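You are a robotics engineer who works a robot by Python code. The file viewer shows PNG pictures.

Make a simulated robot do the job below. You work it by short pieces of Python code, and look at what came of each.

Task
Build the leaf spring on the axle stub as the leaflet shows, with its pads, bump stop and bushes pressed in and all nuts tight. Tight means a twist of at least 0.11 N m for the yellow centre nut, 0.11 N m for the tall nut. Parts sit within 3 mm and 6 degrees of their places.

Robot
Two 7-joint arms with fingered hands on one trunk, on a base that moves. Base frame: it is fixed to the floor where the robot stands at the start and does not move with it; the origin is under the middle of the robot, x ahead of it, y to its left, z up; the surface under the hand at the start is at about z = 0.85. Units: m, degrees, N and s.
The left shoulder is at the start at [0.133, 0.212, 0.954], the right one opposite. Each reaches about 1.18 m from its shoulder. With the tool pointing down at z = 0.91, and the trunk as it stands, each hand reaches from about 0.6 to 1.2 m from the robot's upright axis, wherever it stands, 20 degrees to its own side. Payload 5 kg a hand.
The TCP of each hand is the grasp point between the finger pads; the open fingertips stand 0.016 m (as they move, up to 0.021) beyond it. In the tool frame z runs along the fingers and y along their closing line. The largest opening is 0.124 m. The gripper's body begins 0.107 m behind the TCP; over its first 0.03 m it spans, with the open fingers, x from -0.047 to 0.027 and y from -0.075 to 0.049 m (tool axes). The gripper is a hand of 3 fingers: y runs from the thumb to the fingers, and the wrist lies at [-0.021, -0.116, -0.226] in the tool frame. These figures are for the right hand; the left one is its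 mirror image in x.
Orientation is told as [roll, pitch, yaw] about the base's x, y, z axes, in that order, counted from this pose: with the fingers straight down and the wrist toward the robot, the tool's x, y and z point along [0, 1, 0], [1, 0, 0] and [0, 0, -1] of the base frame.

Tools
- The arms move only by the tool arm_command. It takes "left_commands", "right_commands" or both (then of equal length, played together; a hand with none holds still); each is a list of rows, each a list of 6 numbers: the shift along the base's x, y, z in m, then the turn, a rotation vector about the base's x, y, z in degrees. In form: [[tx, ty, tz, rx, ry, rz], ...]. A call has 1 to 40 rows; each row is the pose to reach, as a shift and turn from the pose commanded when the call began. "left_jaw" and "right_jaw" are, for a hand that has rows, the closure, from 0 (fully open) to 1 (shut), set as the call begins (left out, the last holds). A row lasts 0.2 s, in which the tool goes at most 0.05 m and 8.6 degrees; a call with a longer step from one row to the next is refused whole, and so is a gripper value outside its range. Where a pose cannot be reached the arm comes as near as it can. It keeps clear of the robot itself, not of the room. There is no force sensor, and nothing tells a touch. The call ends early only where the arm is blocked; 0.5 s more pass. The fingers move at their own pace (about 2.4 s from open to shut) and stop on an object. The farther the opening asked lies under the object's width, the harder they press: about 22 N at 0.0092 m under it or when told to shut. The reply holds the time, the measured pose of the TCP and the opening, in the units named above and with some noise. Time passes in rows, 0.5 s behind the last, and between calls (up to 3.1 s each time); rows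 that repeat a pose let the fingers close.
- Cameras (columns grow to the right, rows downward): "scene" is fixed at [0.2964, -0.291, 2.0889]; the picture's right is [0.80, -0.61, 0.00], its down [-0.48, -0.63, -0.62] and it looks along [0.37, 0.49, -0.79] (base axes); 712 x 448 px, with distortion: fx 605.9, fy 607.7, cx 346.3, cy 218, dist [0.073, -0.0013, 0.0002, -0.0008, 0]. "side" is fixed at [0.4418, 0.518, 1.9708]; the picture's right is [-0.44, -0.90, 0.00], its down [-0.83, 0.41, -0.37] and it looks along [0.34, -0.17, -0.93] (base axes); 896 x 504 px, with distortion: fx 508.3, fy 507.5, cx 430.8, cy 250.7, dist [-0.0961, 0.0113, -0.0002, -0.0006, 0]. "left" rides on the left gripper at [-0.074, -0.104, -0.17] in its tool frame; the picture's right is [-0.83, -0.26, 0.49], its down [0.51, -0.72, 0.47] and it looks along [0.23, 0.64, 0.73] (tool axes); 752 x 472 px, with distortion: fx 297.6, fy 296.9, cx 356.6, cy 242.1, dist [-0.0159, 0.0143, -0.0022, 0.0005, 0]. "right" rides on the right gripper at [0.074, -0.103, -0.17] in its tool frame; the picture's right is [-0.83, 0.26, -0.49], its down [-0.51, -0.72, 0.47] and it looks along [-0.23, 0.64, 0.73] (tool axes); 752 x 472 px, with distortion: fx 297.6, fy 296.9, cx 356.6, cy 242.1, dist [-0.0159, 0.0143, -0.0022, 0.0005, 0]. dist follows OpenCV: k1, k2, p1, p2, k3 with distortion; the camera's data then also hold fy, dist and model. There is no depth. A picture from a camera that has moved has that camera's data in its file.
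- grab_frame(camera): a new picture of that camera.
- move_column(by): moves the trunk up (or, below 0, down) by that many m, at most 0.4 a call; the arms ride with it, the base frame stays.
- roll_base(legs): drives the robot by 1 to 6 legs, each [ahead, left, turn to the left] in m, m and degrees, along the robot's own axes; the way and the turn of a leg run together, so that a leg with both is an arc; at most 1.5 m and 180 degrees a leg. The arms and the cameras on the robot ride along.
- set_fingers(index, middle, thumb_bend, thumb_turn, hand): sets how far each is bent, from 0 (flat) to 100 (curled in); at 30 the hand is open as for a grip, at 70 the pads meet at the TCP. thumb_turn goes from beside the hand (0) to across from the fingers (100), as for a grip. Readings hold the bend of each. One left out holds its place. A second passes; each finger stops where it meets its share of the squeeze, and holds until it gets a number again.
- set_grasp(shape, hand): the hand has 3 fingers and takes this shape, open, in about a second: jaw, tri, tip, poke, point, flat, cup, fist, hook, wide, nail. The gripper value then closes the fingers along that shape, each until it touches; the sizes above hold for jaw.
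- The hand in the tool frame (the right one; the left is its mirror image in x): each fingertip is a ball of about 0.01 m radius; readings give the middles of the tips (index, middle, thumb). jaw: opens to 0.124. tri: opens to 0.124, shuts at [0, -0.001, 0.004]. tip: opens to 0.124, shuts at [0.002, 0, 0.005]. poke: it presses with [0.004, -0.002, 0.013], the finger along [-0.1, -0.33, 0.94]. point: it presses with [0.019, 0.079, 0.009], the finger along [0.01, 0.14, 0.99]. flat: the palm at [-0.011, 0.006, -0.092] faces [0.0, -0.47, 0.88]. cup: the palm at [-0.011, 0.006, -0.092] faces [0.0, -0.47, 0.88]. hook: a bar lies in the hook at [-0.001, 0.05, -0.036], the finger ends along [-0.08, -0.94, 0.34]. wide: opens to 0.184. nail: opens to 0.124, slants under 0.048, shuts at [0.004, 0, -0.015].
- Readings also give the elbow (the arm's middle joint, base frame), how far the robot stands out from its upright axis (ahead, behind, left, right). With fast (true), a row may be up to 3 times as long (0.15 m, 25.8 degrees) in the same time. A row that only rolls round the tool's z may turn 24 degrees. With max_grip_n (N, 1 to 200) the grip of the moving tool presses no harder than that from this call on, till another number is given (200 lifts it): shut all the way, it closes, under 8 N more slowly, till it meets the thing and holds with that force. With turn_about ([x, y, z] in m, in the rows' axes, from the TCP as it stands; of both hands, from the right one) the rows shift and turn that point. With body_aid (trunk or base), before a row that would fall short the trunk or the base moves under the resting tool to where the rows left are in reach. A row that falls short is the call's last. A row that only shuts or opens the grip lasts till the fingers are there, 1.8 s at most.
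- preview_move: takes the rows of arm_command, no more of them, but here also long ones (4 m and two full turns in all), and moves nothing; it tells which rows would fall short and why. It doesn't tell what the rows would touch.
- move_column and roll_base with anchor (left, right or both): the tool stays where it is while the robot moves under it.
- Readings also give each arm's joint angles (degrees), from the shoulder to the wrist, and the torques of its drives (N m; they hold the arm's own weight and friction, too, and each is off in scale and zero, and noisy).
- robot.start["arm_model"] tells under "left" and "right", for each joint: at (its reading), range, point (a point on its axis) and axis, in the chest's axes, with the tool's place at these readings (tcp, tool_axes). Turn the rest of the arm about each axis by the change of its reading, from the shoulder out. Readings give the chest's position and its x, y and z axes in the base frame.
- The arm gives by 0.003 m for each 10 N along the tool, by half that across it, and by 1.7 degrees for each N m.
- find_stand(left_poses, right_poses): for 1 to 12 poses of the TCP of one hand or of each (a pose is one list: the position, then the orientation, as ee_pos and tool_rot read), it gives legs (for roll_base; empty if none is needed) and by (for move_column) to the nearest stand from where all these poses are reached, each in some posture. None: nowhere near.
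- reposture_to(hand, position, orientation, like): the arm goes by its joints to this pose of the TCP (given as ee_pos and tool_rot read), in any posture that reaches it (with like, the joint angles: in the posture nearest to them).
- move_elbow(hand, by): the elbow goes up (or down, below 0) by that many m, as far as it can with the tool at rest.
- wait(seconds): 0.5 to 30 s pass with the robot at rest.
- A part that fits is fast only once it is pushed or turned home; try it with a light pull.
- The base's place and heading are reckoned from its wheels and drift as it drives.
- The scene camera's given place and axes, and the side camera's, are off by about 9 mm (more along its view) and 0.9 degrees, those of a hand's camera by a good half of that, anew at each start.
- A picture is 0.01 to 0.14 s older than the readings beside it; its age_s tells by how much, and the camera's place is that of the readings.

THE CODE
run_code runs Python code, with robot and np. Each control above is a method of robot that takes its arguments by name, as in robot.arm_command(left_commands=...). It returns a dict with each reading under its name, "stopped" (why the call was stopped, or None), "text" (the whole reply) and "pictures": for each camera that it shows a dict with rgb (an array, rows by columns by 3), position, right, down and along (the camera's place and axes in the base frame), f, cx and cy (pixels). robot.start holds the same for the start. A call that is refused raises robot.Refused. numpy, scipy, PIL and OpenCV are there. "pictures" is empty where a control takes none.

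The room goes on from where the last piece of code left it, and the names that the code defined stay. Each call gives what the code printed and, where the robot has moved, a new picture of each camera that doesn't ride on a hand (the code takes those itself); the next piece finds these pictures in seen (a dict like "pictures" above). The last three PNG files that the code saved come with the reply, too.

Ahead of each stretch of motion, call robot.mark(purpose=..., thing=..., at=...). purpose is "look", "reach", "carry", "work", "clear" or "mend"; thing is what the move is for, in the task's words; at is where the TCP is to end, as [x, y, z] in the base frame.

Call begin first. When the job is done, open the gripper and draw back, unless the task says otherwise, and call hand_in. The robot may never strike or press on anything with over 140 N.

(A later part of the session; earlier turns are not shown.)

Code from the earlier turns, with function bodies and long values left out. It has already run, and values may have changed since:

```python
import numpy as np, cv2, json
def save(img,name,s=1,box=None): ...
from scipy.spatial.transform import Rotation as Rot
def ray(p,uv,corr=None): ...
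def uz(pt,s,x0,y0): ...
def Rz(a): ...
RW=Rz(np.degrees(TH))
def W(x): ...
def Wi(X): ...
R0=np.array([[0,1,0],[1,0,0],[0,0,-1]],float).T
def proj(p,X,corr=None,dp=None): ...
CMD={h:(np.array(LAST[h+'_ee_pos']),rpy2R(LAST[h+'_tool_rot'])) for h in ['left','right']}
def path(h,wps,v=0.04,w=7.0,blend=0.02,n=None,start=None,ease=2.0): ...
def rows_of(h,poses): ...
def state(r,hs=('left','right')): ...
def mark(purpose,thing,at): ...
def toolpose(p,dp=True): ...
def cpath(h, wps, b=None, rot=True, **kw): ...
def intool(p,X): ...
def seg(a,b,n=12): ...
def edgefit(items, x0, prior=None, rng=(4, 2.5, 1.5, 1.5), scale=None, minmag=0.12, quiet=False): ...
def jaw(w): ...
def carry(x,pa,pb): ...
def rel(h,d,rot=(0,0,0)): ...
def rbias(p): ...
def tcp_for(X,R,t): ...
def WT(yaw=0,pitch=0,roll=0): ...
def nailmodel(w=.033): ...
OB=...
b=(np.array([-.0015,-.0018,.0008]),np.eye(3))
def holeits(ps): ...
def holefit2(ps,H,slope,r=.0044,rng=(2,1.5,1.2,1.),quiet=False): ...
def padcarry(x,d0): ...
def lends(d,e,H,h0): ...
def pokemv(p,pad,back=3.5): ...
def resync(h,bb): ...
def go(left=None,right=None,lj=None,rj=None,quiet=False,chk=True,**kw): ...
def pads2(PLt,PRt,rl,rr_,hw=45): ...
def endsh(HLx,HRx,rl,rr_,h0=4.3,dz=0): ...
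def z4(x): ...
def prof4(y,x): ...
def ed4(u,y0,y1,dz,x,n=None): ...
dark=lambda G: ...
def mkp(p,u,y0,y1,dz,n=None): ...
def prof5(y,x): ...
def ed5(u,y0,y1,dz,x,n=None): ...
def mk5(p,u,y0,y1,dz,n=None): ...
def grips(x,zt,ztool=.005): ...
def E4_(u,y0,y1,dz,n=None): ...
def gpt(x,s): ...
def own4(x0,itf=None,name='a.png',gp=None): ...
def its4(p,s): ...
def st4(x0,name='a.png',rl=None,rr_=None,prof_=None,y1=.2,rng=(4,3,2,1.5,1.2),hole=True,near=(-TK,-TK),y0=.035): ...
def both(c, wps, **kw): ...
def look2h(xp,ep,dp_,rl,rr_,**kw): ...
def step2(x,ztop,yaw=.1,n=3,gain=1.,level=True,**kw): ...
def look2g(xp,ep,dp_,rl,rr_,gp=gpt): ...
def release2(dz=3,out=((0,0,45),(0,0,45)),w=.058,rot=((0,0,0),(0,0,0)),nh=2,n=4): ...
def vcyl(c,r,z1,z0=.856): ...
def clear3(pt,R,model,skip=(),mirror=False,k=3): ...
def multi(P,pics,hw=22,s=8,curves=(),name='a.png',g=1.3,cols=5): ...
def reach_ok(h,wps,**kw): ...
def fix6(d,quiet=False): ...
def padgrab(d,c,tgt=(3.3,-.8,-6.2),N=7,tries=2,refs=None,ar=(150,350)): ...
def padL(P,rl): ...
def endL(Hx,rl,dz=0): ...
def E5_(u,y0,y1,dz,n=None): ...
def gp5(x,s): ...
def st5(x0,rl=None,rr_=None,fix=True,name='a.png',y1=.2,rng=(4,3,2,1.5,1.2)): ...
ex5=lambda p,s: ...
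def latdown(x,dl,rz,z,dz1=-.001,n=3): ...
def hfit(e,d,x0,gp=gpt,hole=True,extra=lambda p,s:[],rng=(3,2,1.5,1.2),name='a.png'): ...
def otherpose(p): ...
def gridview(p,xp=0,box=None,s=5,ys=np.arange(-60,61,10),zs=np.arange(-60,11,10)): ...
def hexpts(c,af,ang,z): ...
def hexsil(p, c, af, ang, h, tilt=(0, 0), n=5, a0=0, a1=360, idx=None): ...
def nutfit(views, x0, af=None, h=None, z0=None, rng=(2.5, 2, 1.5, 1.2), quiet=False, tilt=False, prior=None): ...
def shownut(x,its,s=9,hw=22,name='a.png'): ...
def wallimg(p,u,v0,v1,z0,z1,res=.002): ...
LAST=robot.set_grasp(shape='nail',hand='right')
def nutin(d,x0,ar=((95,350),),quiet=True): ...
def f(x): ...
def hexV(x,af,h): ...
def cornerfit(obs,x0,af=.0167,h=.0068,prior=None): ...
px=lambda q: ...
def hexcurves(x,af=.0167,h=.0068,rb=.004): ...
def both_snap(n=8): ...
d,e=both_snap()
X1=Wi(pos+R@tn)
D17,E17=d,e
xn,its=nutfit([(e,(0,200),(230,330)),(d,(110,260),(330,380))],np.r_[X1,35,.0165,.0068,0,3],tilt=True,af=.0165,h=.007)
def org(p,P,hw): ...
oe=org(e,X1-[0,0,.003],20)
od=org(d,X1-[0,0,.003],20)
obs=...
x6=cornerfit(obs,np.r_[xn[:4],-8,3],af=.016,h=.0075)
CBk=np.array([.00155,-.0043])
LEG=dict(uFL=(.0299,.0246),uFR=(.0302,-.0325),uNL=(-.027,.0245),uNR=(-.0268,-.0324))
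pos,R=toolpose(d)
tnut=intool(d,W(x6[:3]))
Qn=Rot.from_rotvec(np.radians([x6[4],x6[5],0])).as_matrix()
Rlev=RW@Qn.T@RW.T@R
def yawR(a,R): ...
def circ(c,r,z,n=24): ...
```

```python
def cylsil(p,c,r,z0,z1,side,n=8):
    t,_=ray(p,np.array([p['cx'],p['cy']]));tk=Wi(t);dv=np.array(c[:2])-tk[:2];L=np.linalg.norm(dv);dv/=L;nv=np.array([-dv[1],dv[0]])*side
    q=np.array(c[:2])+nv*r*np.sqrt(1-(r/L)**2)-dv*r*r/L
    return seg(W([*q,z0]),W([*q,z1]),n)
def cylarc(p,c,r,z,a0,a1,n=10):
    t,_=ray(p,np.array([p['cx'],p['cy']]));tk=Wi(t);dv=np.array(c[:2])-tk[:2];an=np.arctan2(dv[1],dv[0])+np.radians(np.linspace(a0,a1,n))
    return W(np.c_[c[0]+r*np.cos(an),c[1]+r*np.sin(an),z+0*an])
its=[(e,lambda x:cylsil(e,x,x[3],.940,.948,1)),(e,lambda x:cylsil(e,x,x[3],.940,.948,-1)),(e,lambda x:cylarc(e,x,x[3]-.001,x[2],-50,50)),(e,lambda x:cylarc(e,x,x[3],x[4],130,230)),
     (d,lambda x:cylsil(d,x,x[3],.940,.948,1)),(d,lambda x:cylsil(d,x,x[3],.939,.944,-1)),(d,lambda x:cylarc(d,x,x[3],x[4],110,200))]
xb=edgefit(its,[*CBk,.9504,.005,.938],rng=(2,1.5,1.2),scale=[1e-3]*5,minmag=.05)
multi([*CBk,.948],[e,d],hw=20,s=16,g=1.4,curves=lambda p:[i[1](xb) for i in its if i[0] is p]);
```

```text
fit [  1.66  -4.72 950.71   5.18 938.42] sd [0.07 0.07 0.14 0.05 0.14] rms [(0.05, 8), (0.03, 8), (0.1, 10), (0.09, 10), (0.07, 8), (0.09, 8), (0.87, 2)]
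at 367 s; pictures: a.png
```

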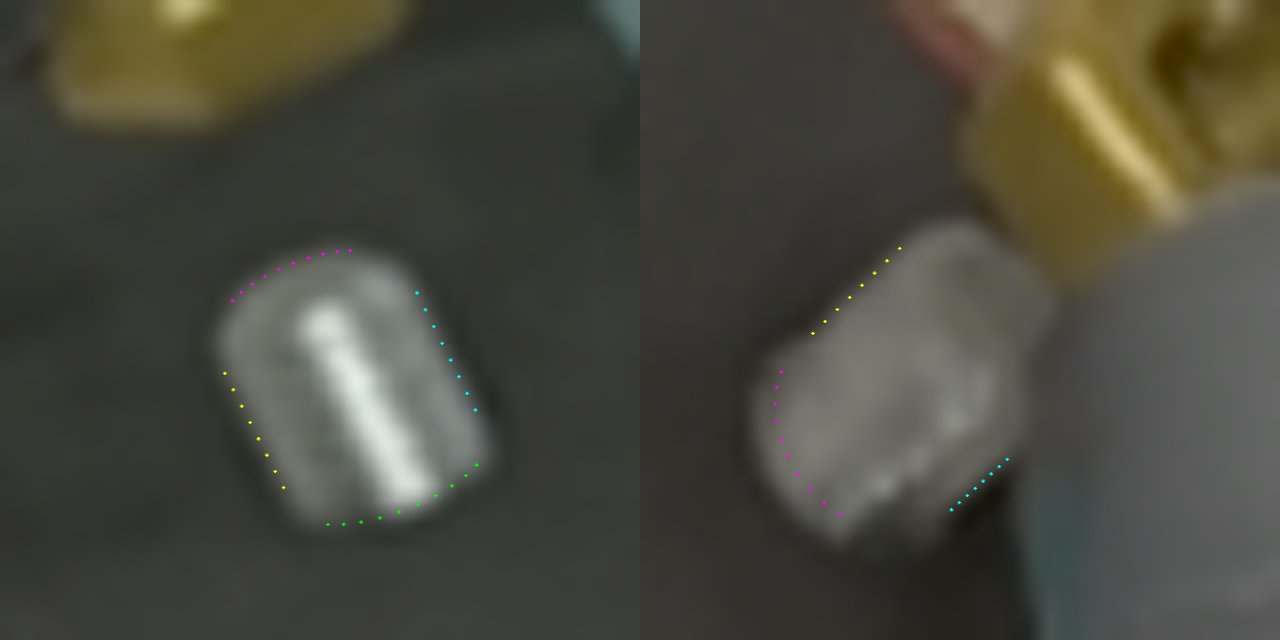

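```python
CBk=np.array([.0016,-.0045])
bb=rbias(d)
Ra=yawR(-9,Rlev);pt=tcp_for([*CBk,.961],Ra,tnut)
r=go(right=cpath('right',[(pt,Ra)],b=bb,n=4,ease=1))
d,e=both_snap()
xp=carry(np.r_[x6[:3],x6[4],x6[5],0],D17,d);print(np.round(xp*[1e3,1e3,1e3,1,1,1],1))
x6b=np.r_[xp[:3],x6[3]-9,xp[3],xp[4]]
multi([*CBk,.953],[e,d],hw=22,s=15,g=1.4,curves=hexcurves(x6b,.016,.0075)+[circ(CBk,.005,.9494)]);
multi([*CBk,.953],[e,d],hw=44,s=7,g=1.4,name='b.png');
```

```text
right t 367.9 at [  2.5 -11.6 952.9] err [-2.5 -2.8 -1.2] [ 0.42 -0.02  0.01] w 0.0105 bend [74.0, 98.0, 50.0, 100.0] elb [-0.11 -0.51  1.13]
   right joints allow a turn about the tool's z of [70.0, -260.0]
right refined n 10 / 11 dp [-3.   0.  -1.3] [-0.03  0.06  0.02] med res 0.13
left refined n 57 / 58 dp [ 1.   1.7 -0.9] [ 0.   -0.01  0.07] med res 0.08
[ -0.3  -4.9 959.1   0.3  -0.3  -8.7]
at 368 s; pictures: scene, side, a.png, b.png
```

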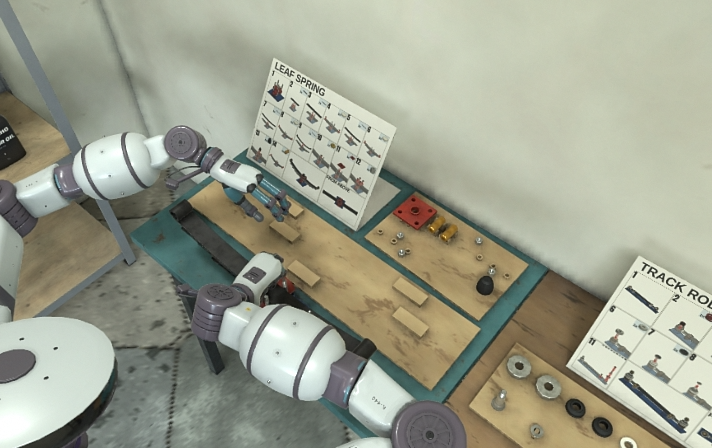

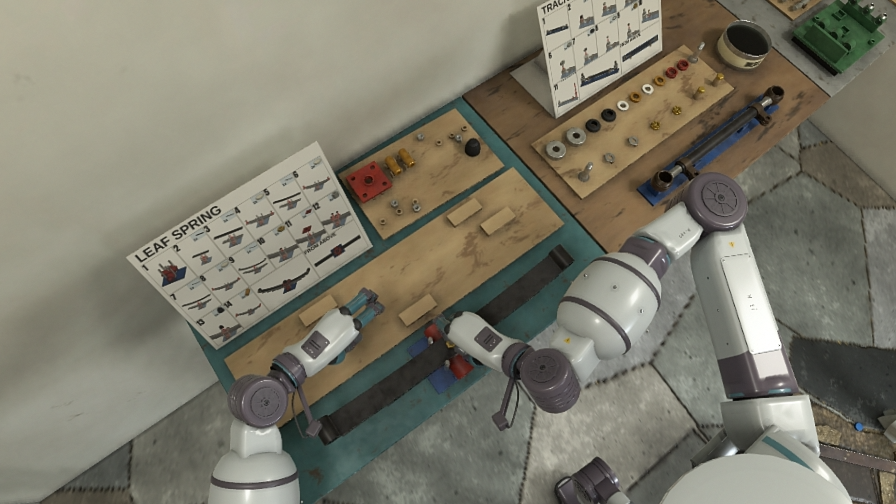

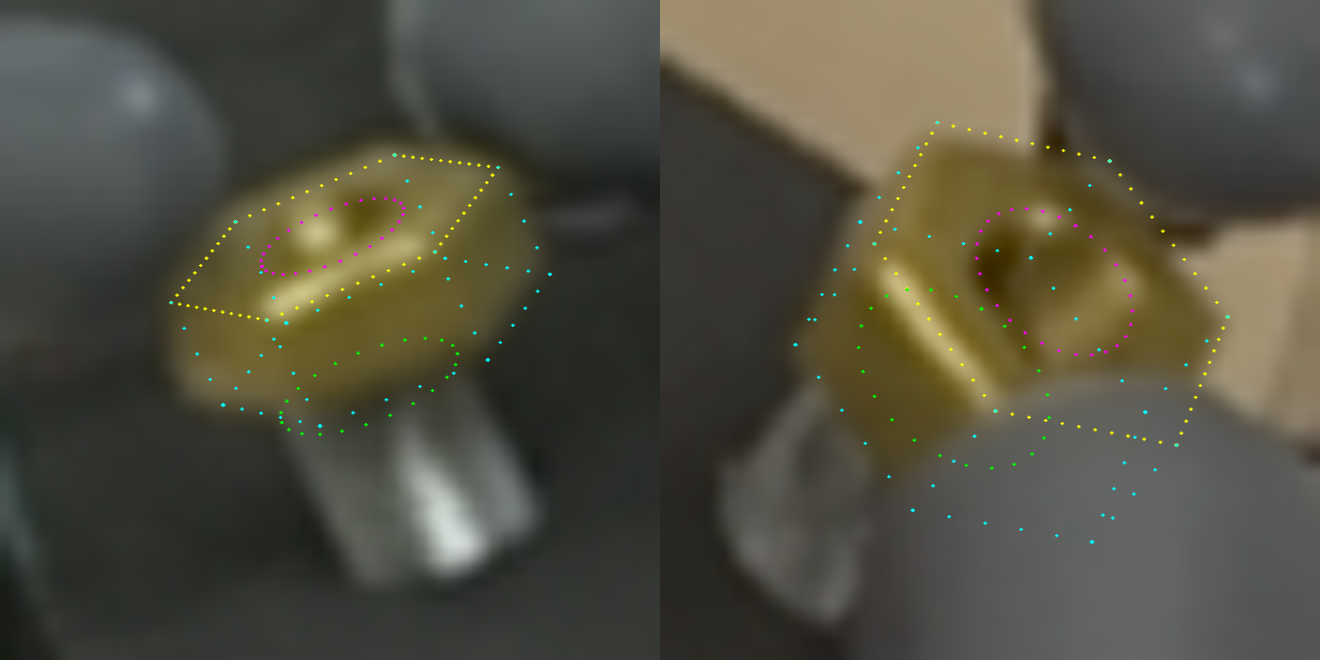

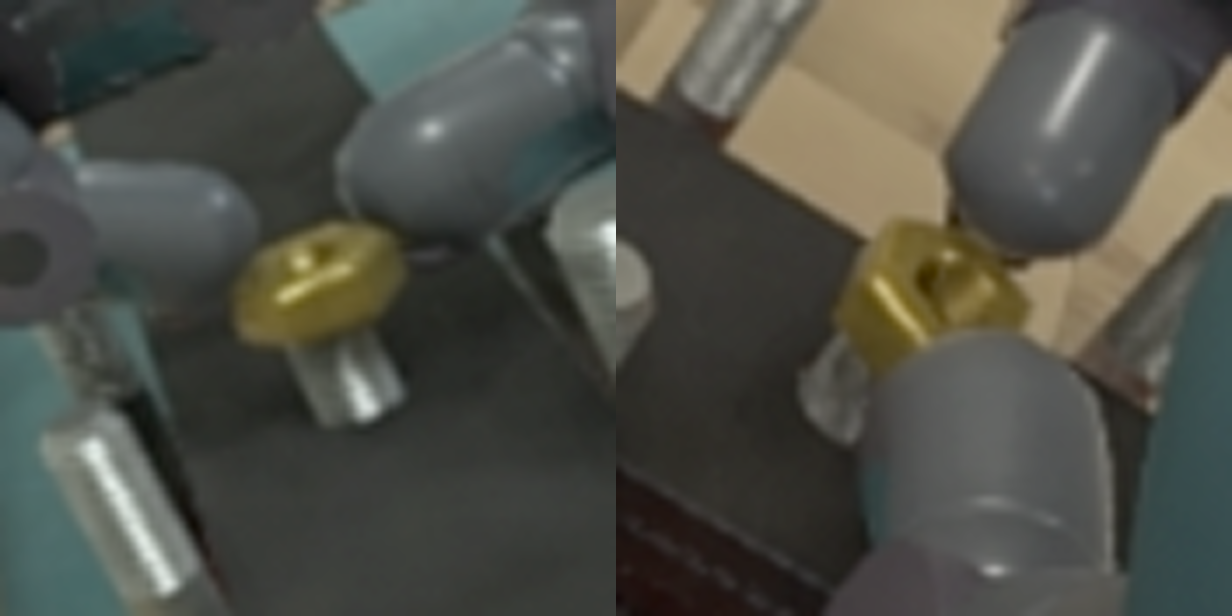

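```python
D18,E18=d,e
xn,its=nutfit([(e,(0,200),(215,330)),(d,(120,260),(320,380))],np.r_[x6b[:3]+[.0008,0,.0004],x6b[3],.016,.0075,0,0],tilt=True,rng=(2,1.5,1.5,1.2))
shownut(xn,its,s=15)
its2=[(e,lambda x:cylsil(e,x,x[2],.939,.945,1)),(e,lambda x:cylsil(e,x,x[2],.939,.945,-1)),(d,lambda x:cylsil(d,x,x[2],.9395,.945,1))]
xb=edgefit(its2,[*CBk,.00518],rng=(2,1.5,1.2),scale=[1e-3]*3,minmag=.05)
```

```text
nut [  0.3  -4.4 959.8] ang 26.7 af,h [16.1  7.6] [-2.1  2.1]
fit [ 1.69 -4.39  5.2 ] sd [0.07 0.12 0.07] rms [(0.04, 8), (0.05, 8), (0.01, 7)]
at 368 s; pictures: a.png
```

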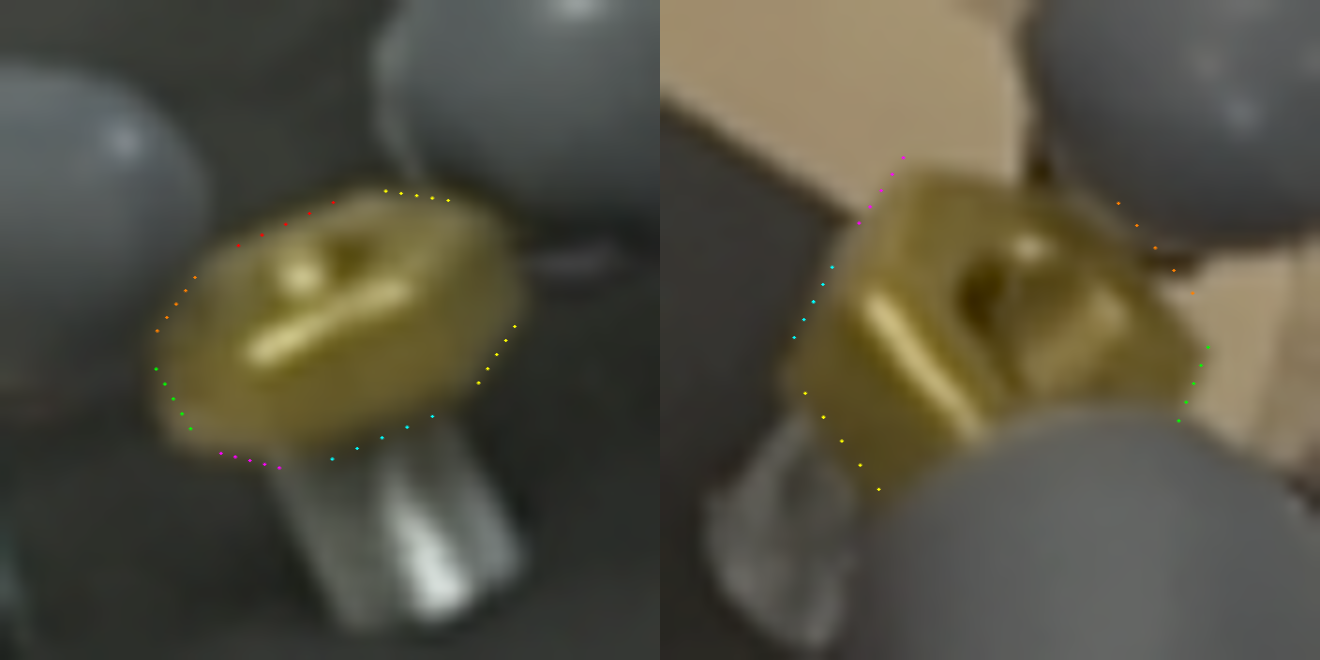

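```python
tq0=np.array(LAST['right_joint torques'])
x=path('right',[rel('right',[1.6,.3,0])],n=1,ease=.5)
x+=path('right',[rel('right',[1.6,.3,-3.6])],n=2,ease=.5,start=x[-1])
r=go(right=x)
print(np.array(LAST['right_joint torques'])-tq0)
d,e=both_snap()
def nfit(x0,ae=((0,200),(215,330)),ad=((120,260),(345,380)),tilt=True,**kw):
    return nutfit([(e,*ae),(d,*ad)],x0,tilt=tilt,af=.0161,h=.0076,rng=(2,1.5,1.5,1.2),**kw)
xp=carry(np.r_[xn[:3],xn[6:8],0],D18,d);print(np.round(xp*[1e3,1e3,1e3,1,1,1],1))
xn2,its=nfit(np.r_[xp[:3],xn[3:]])
shownut(xn2,its,s=15);
```

```text
right t 368.9 at [  3.5 -11.8 948.5] err [-3.1 -3.3 -2. ] [ 0.13 -0.06  0.02] w 0.0106 bend [74.0, 98.0, 50.0, 100.0] elb [-0.11 -0.51  1.13]
   right joints allow a turn about the tool's z of [70.0, -260.0]
[-1.17 -0.38 -0.07  0.39 -0.13  0.    0.02]
right refined n 14 / 15 dp [-1.1 -0.4 -0.6] [-0.07 -0.02 -0.09] med res 0.16
left refined n 55 / 56 dp [ 0.9  1.8 -1. ] [ 0.01 -0.02  0.07] med res 0.07
[  2.2  -4.8 956.9  -2.2   2.1   0. ]
nut [  1.9  -4.6 956.7] ang 27.5 af,h [16.1  7.6] [2.8 1.9]
at 369 s; pictures: scene, side, a.png
```

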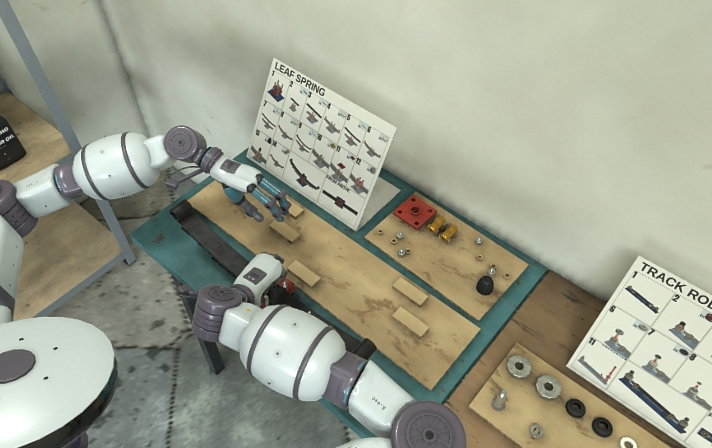

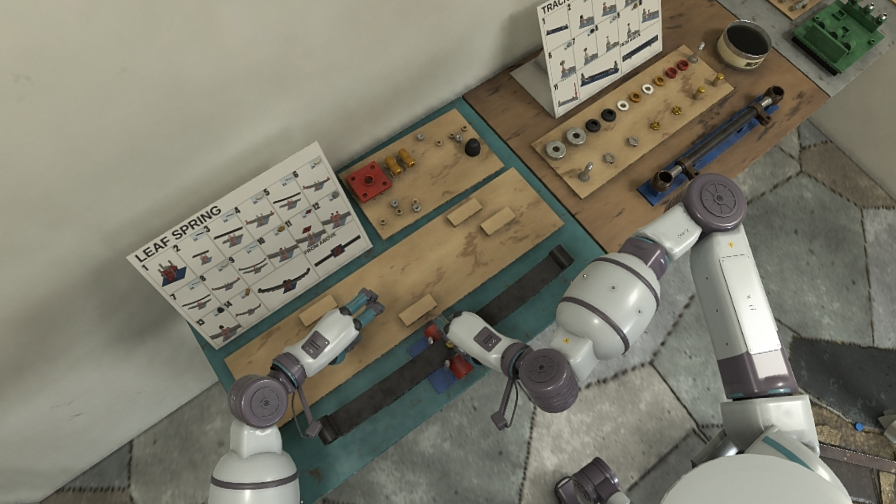

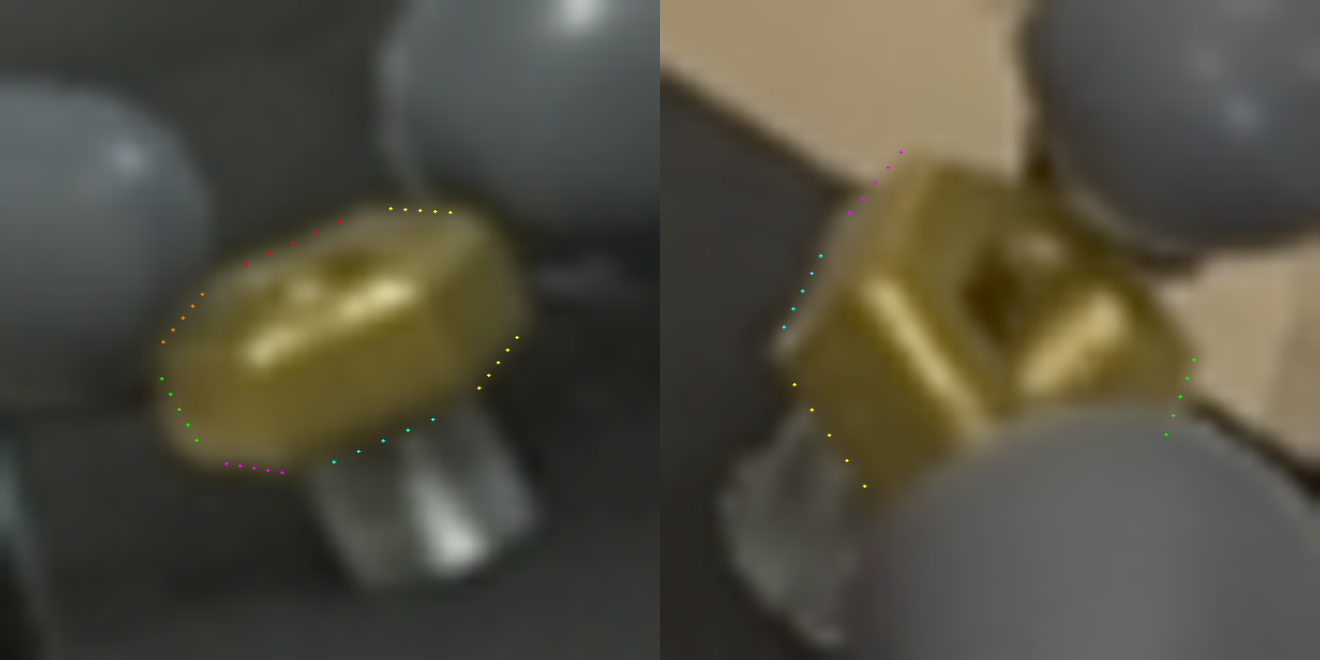

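```python
D19,E19=d,e
def turnrows(h,piv,ang,dz=0,n=5,start=None,ease=1):
    # piv: pivot (kit xy) in command space
    p0,Ra=start or CMD[h];c=W([piv[0],piv[1],Wi(p0)[2]])
    k=np.arange(1,n+1)-.5; sp=np.minimum(1,np.minimum(k,n-k)/max(ease,.5)); f=np.cumsum(sp)/sp.sum()
    return [(c+Rz(ang*t)@(p0-c)+np.array([0,0,dz*t/1000]),Rz(ang*t)@Ra) for t in f]
bb=rbias(d);print(bb[0]*1000, RW)
piv=CBk-bb[0][:2]
mark('work','yellow centre nut',Wi(CMD['right'][0]))
r=go(right=turnrows('right',piv,-34,-1,n=6))
print(np.array(LAST['right_joint torques'])-tq0)
d,e=both_snap()
xn3,its=nfit(np.r_[xn2[:3],xn2[3]-34,xn2[4:6],0,0])
shownut(xn3,its,s=15);multi([*CBk,.953],[e,d],hw=66,s=5,g=1.4,name='b.png');
print(rbias(d)[0]*1000,intool(d,W(xn3[:3]))*1000)
```

```text
[-4.582  -3.1941 -1.5601] [[ 0.9837 -0.1798  0.    ]
 [ 0.1798  0.9837  0.    ]
 [ 0.      0.      1.    ]]
right t 370.5 at [ -2.1  -8.9 949.1] err [-4.6 -1.4 -0.4] [0.18 0.28 0.19] w 0.0053 bend [76.0, 100.0, 50.0, 100.0] elb [-0.07 -0.38  1.2 ]
   right joints allow a turn about the tool's z of [40.0, -300.0]
[ 1.93  2.75 -0.32 -4.14 -0.45 -1.53  0.11]
right refined n 42 / 43 dp [-0.6  0.2 -1.2] [ 0.06 -0.1   0.23] med res 0.16
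left refined n 58 / 59 dp [ 0.7  2.  -0.8] [ 0.01 -0.    0.09] med res 0.06
nut [  2.1  -3.5 959.4] ang 37.7 af,h [16.1  7.6] [9.4 4.4]
[-4.7214 -0.4353 -1.0457] [ 6.7093  4.9839 -9.3653]
at 370 s; pictures: scene, side, a.png, b.png
```

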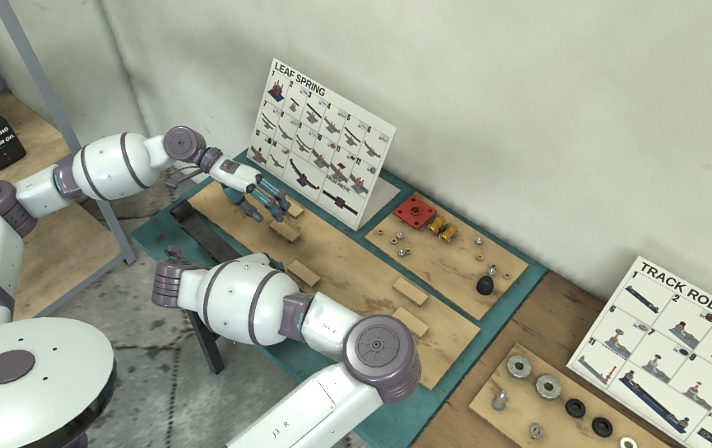

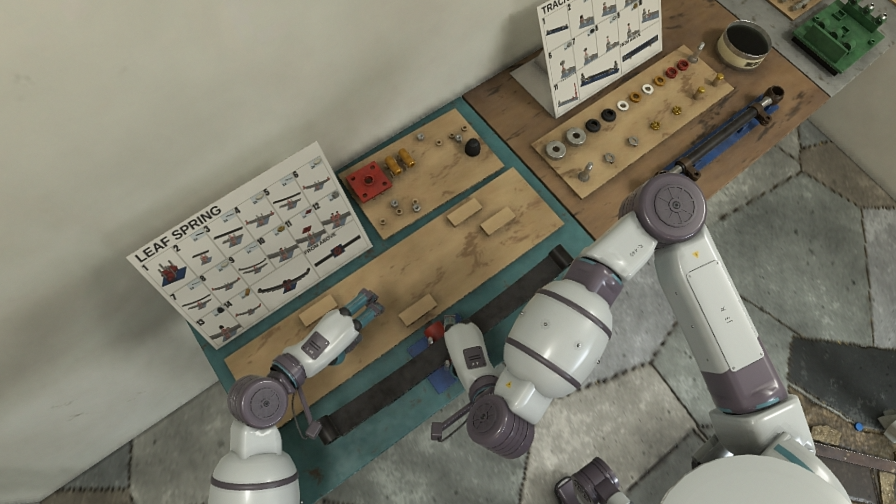

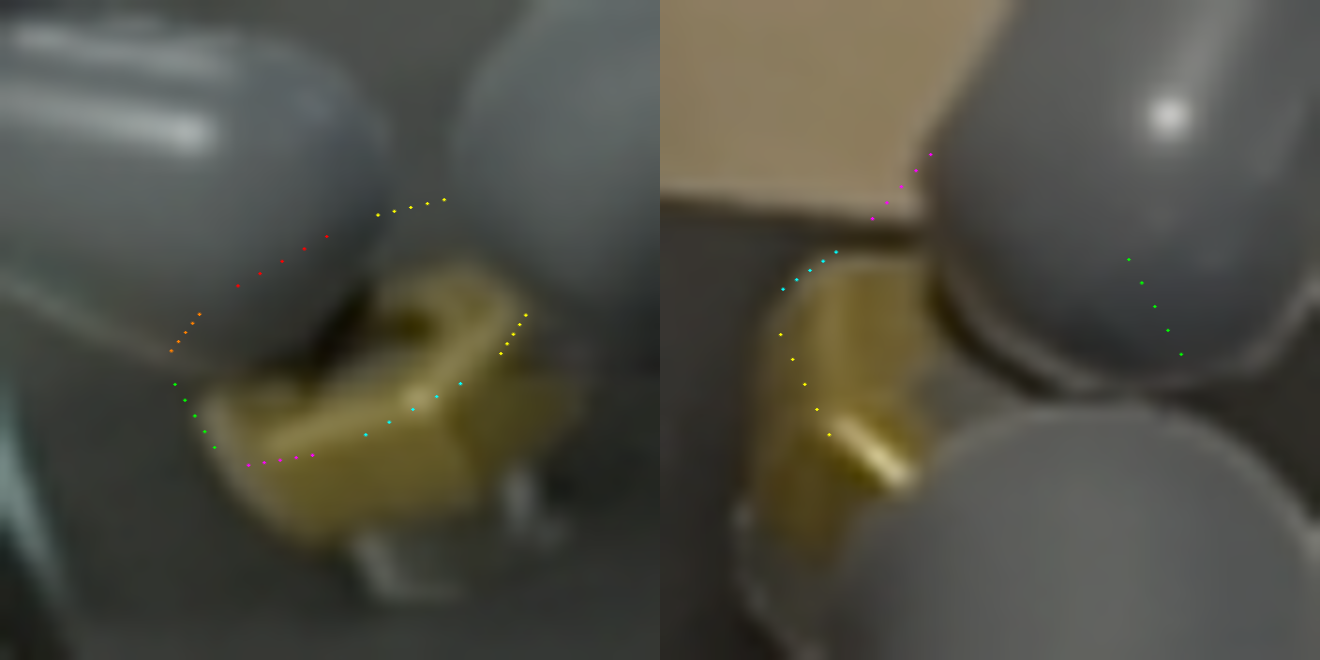

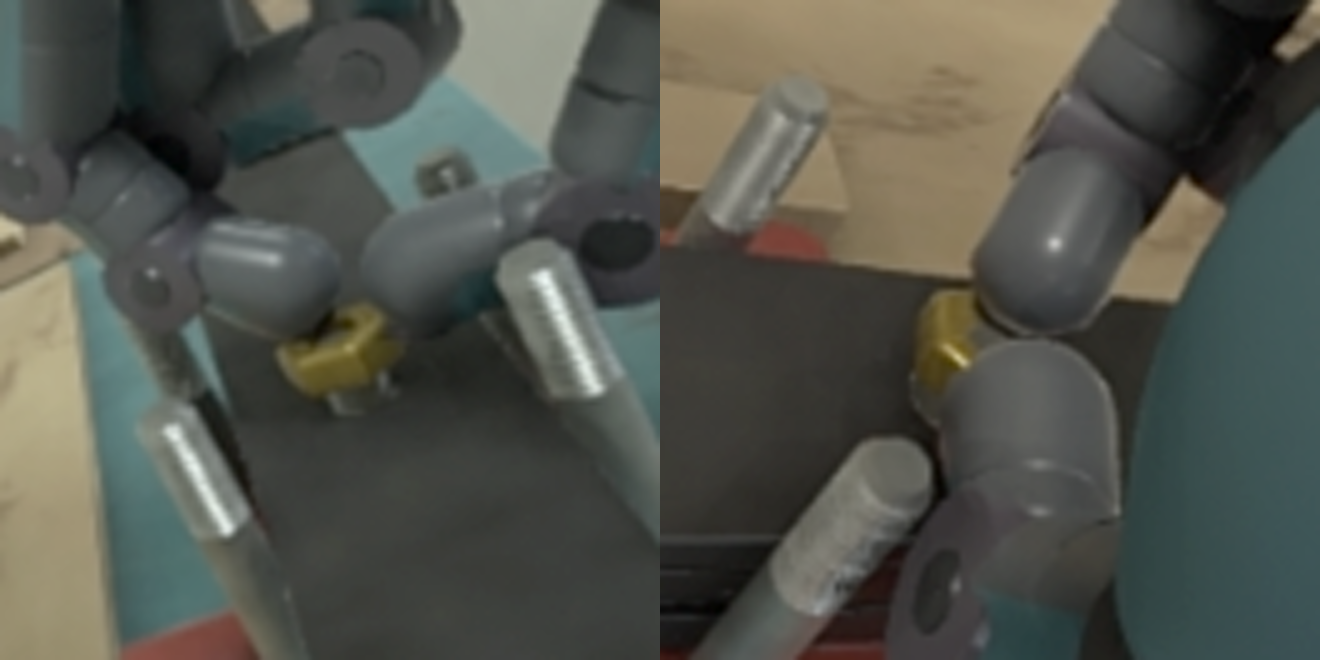

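```python
D20,E20=d,e
for a0 in (53,45,60):
    xn3,its=nutfit([(e,(0,200),(290,360))],np.r_[*CBk,.9515,a0,.0161,.0076],af=.0161,h=.0076,rng=(2,1.5,1.5,1.2),prior=lambda x:[(x[0]-CBk[0])/.0005,(x[1]-CBk[1])/.0001])
multi([*CBk,.947],[e,d],hw=22,s=15,g=1.4,curves=hexcurves(np.r_[xn3[:4],0,0],.0161,.0076));
multi([*CBk,.947],[e,d],hw=22,s=15,g=1.6,name='b.png');
print(LAST['right_fingertips'])
```

```text
nut [  2.2  -4.5 953.3] ang 50.5 af,h [16.1  7.6] []
nut [  1.9  -4.5 953.2] ang 48.8 af,h [16.1  7.6] []
nut [  2.1  -4.5 953.3] ang 52.0 af,h [16.1  7.6] []
[[0.0059, 0.009, -0.0157], [-0.0131, -0.0028, -0.0705], [0.0018, -0.0136, -0.0168]]
at 370 s; pictures: a.png, b.png
```

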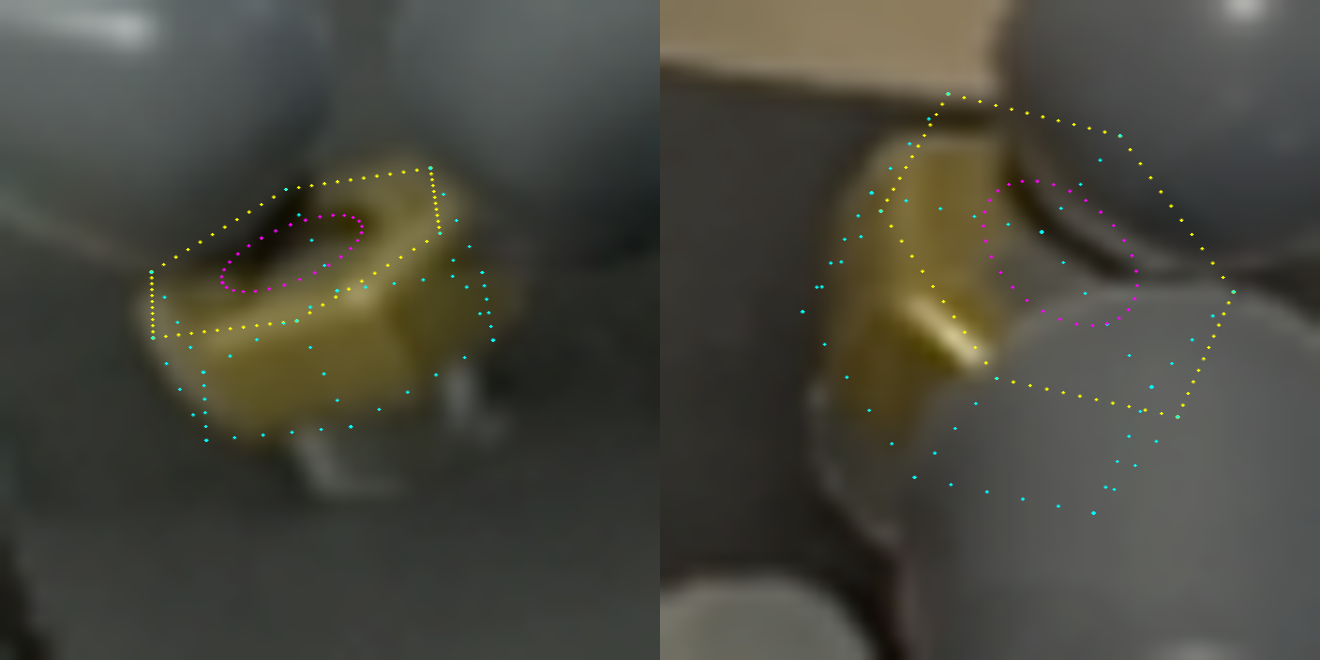

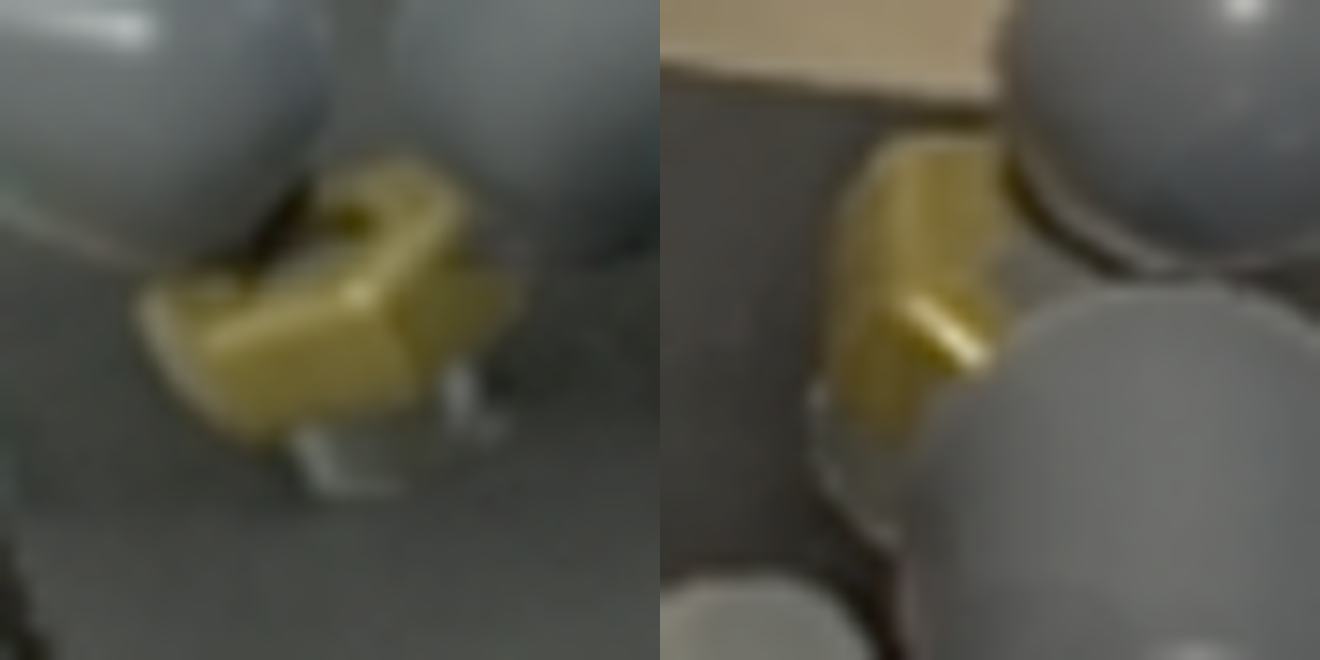

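```python
oe=org(e,[*CBk,.947],22);od=org(d,[*CBk,.947],22)
obs=[(e,[uz(q,15,*oe) for q in [(360,295),(200,352),(135,295),(468,200),(410,150)]],[uz(q,15,*oe) for q in [(417,407),(250,447),(528,300)]]),
     (d,[uz(q,15,*od) for q in [(905-660,295),(915-660,130)]],[uz(q,15,*od) for q in [(825-660,375),(840-660,215)]])]
for a0 in (10,25,40,55):
    x6=cornerfit(obs,np.r_[*CBk,.952,a0,0,0],af=.0161,h=.0076)
x6=cornerfit(obs,np.r_[*CBk,.952,10,0,0],af=.0161,h=.0076)
multi([*CBk,.947],[e,d],hw=22,s=15,g=1.4,curves=hexcurves(x6,.0161,.0076));
```

```text
[  1.5  -4.6 953.3  10.7  -2.1  -0.4] res 0.86
[  1.5  -4.6 953.3  10.7  -2.1  -0.4] res 0.86
[  3.6  -2.5 952.5  29.8   7.4  11.3] res 3.89
[  1.5  -4.6 953.3  70.7  -2.1  -0.4] res 0.86
[  1.5  -4.6 953.3  10.7  -2.1  -0.4] res 0.86
at 370 s; pictures: a.png
```

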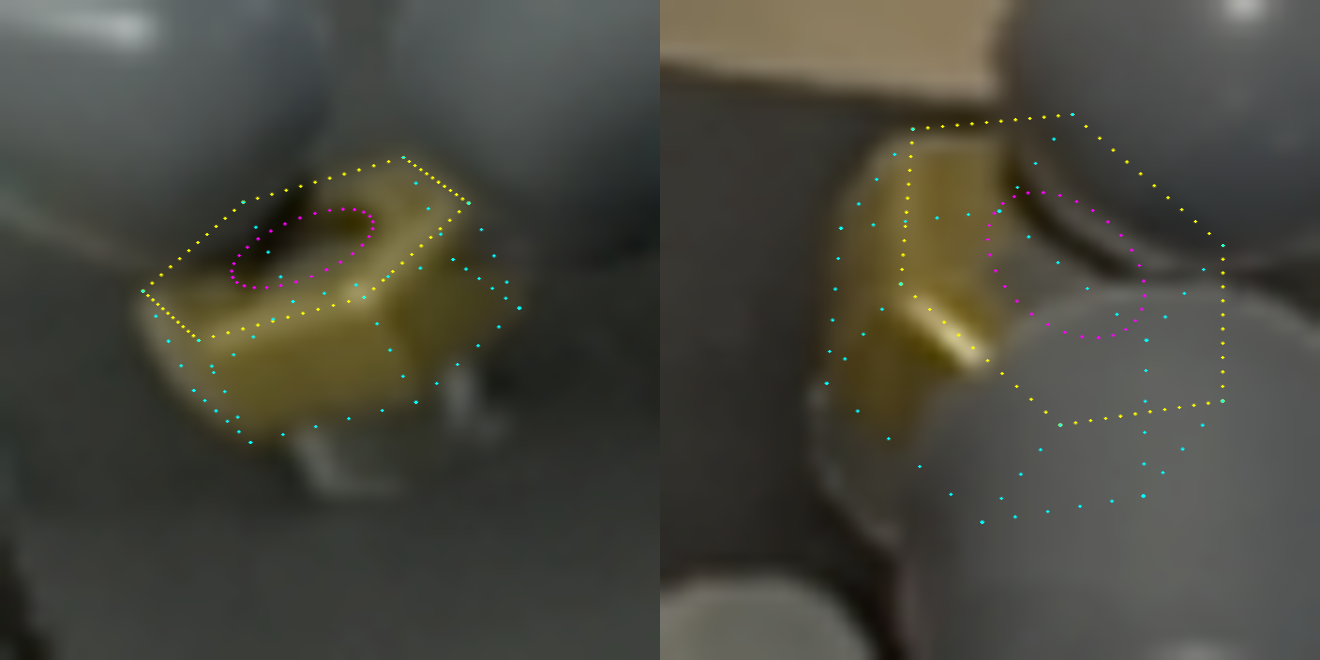

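```python
fa=np.array([-.1,-.33,.94]);fa/=np.linalg.norm(fa)
def pokeRot(yaw,h='right'):
    f=fa*[1 if h=='right' else -1,1,1];R=WT(yaw,-19);v=R@f;ax=np.cross(v,[0,0,-1.]);return Rot.from_rotvec(ax/np.linalg.norm(ax)*np.arcsin(np.linalg.norm(ax))).as_matrix()@R
tball=np.array([.0049,.0017,.004])
for yaw in(0,10,20,30):
    Rp=pokeRot(yaw);print(yaw,np.round(np.degrees(Rot.from_matrix(RW.T@Rp@R0.T).as_euler('xyz')),1))
    wps=[(Wi(CMD['right'][0])+[0,0,.025],None),(tcp_for([*CBk+[.022,0],.99],Rp,tball),Rp)]+[(tcp_for([*CBk+.017*np.array([np.cos(a),np.sin(a)]),.949],Rp,tball),Rp) for a in -np.arange(5)*np.pi/2]
    x=path('right',wps,n=30,blend=0);print(robot.preview_move(right_commands=rows_of('right',x))['text'][:200])
g1=robot.grab_frame(camera='right');print(g1.keys());print(g1.get('right_joint torques'))
g1=robot.grab_frame(camera='right');print(g1.get('right_joint torques'),LAST['right_joint angles'])
print([ (j['range']) for j in robot.start['arm_model']['right']['joints']] if 'joints' in robot.start['arm_model']['right'] else robot.start['arm_model']['right'])
```

```text
0 [  6.1 -19.2  -2. ]
every row is in reach
right fingertips at the last pose, as now bent (base frame): [[0.625, 0.396, 0.97], [0.6, 0.367, 1.016], [0.604, 0.389, 0.963]]
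10 [  6.1 -19.2   8. ]
every row is in reach
right fingertips at the last pose, as now bent (base frame): [[0.625, 0.396, 0.97], [0.606, 0.363, 1.016], [0.605, 0.385, 0.963]]
20 [  6.1 -19.2  18. ]
every row is in reach
right fingertips at the last pose, as now bent (base frame): [[0.625, 0.396, 0.97], [0.612, 0.361, 1.016], [0.608, 0.382, 0.963]]
30 [  6.1 -19.2  28. ]
every row is in reach
right fingertips at the last pose, as now bent (base frame): [[0.625, 0.396, 0.97], [0.618, 0.359, 1.016], [0.611, 0.379, 0.963]]
dict_keys(['stopped', 'text', 'taken', 'pictures'])
None
None [137.9, 18.0, -97.9, 128.5, 54.9, -115.1, 131.1]
{'at': [150.86, 34.88, -57.35, 110.37, 82.04, -115.17, 69.3], 'range': [[-66.0, 170.0], [-23.0, 147.0], [-147.0, 147.0], [2.0, 144.0], [-164.0, 164.0], [-115.0, 115.0], [-172.0, 172.0]], 'point': [[0.02, -0.128, 0.0], [0.02, -0.2117, 0.0], [0.0773, -0.2938, 0.1028], [0.2026, -0.4605, 0.3673], [0.1621, -0.3515, 0.4553], [0.0537, -0.0973, 0.5727], [0.1078, -0.0973, 0.5629]], 'axis': [[0.0, -1.0, 0.0], [0.8735, 0.0, -0.4869], [0.3994, -0.5719, 0.7165], [-0.8857, -0.4426, 0.1405], [-0.361, 0.8466, 0.3912], [0.1666, -0.3541, 0.9202], [0.984, -0.0003, -0.1783]], 'slides': [False, False, False, False, False, False, False], 'tcp': [0.2917, -0.076, 0.4857], 'tool_axes': [[0.0004, 1.0, 0.0007], [0.7346, -0.0008, 0.6785], [0.6785, 0.0002, -0.7346]]}
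at 370 s; pictures: scene, side
```

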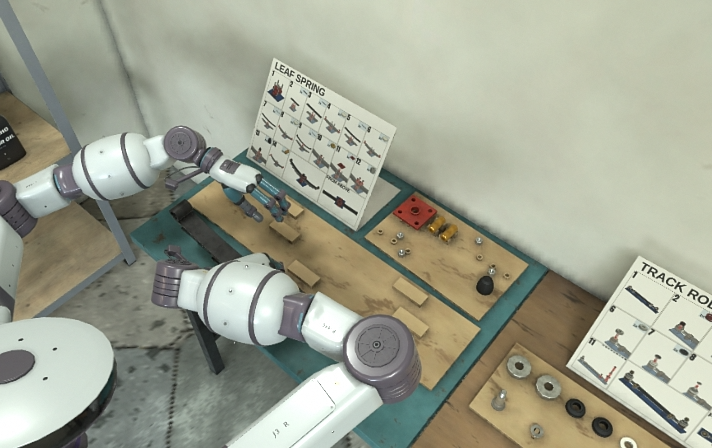

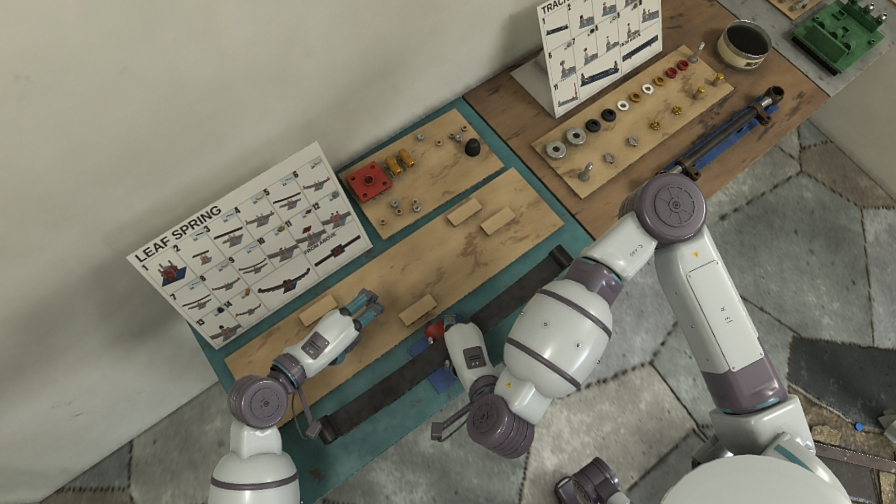

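```python
Rp=pokeRot(20)
st=tcp_for([*CBk+[.024,0],.995],Rp,tball)
mark('reach','yellow centre nut',tcp_for([*CBk+[.024,0],.953],Rp,tball))
x=path('right',[rel('right',[0,0,22])],n=3,ease=1)
x+=path('right',[(st-b[0],Rp)],start=x[-1],ease=1,w=8)
r=go(right=x,rj=jaw(.016))
LAST=robot.set_grasp(shape='poke',hand='right'); state(LAST,['right']); print(LAST['right_fingertips'],LAST['right_joint angles'])
d,e=both_snap()
xn4,its=nutfit([(e,),(d,(90,300))],np.r_[*CBk,.9533,10.7,.0161,.0076],af=.0161,h=.0076,rng=(2,1.5,1.5,1.2))
multi([*CBk,.947],[e,d],hw=22,s=15,g=1.4,curves=hexcurves(np.r_[xn4[:4],0,0],.0161,.0076));
save(e['rgb'],'b.png');save(d['rgb'],'c.png');print(rbias(d)[0]*1000)
```

```text
right t 372.9 at [ 24.7 -11.8 997.2] err [-1.5 -3.2  0.3] [-0.17  0.31 -0.19] w 0.0156 bend [73.0, 93.0, 50.0, 100.0] elb [-0.15 -0.55  1.24]
   right joints allow a turn about the tool's z of [90.0, -50.0]
right t 374.5 at [ 24.5 -11.7 997.2] err [-1.7 -3.2  0.3] [0.13 0.3  0.01] w 0.0 bend [64.0, 90.0, 100.0, 91.0] elb [-0.15 -0.55  1.24]
[[0.0026, 0.0101, 0.0063], [-0.0127, -0.0047, -0.0497], [0.0162, 0.0004, -0.0441]] [144.9, 39.4, -101.7, 134.2, 44.4, -66.7, 93.3]
right refined n 42 / 42 dp [-0.7 -0.9 -2.2] [-0.14 -0.06  0.15] med res 0.12
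left refined n 58 / 59 dp [ 1.2  1.8 -1.2] [-0.02 -0.01  0.05] med res 0.08
nut [  1.   -4.  953.6] ang 9.3 af,h [16.1  7.6] []
[-3.5778 -3.7968 -0.8533]
at 375 s; pictures: scene, side, a.png, b.png, c.png
```

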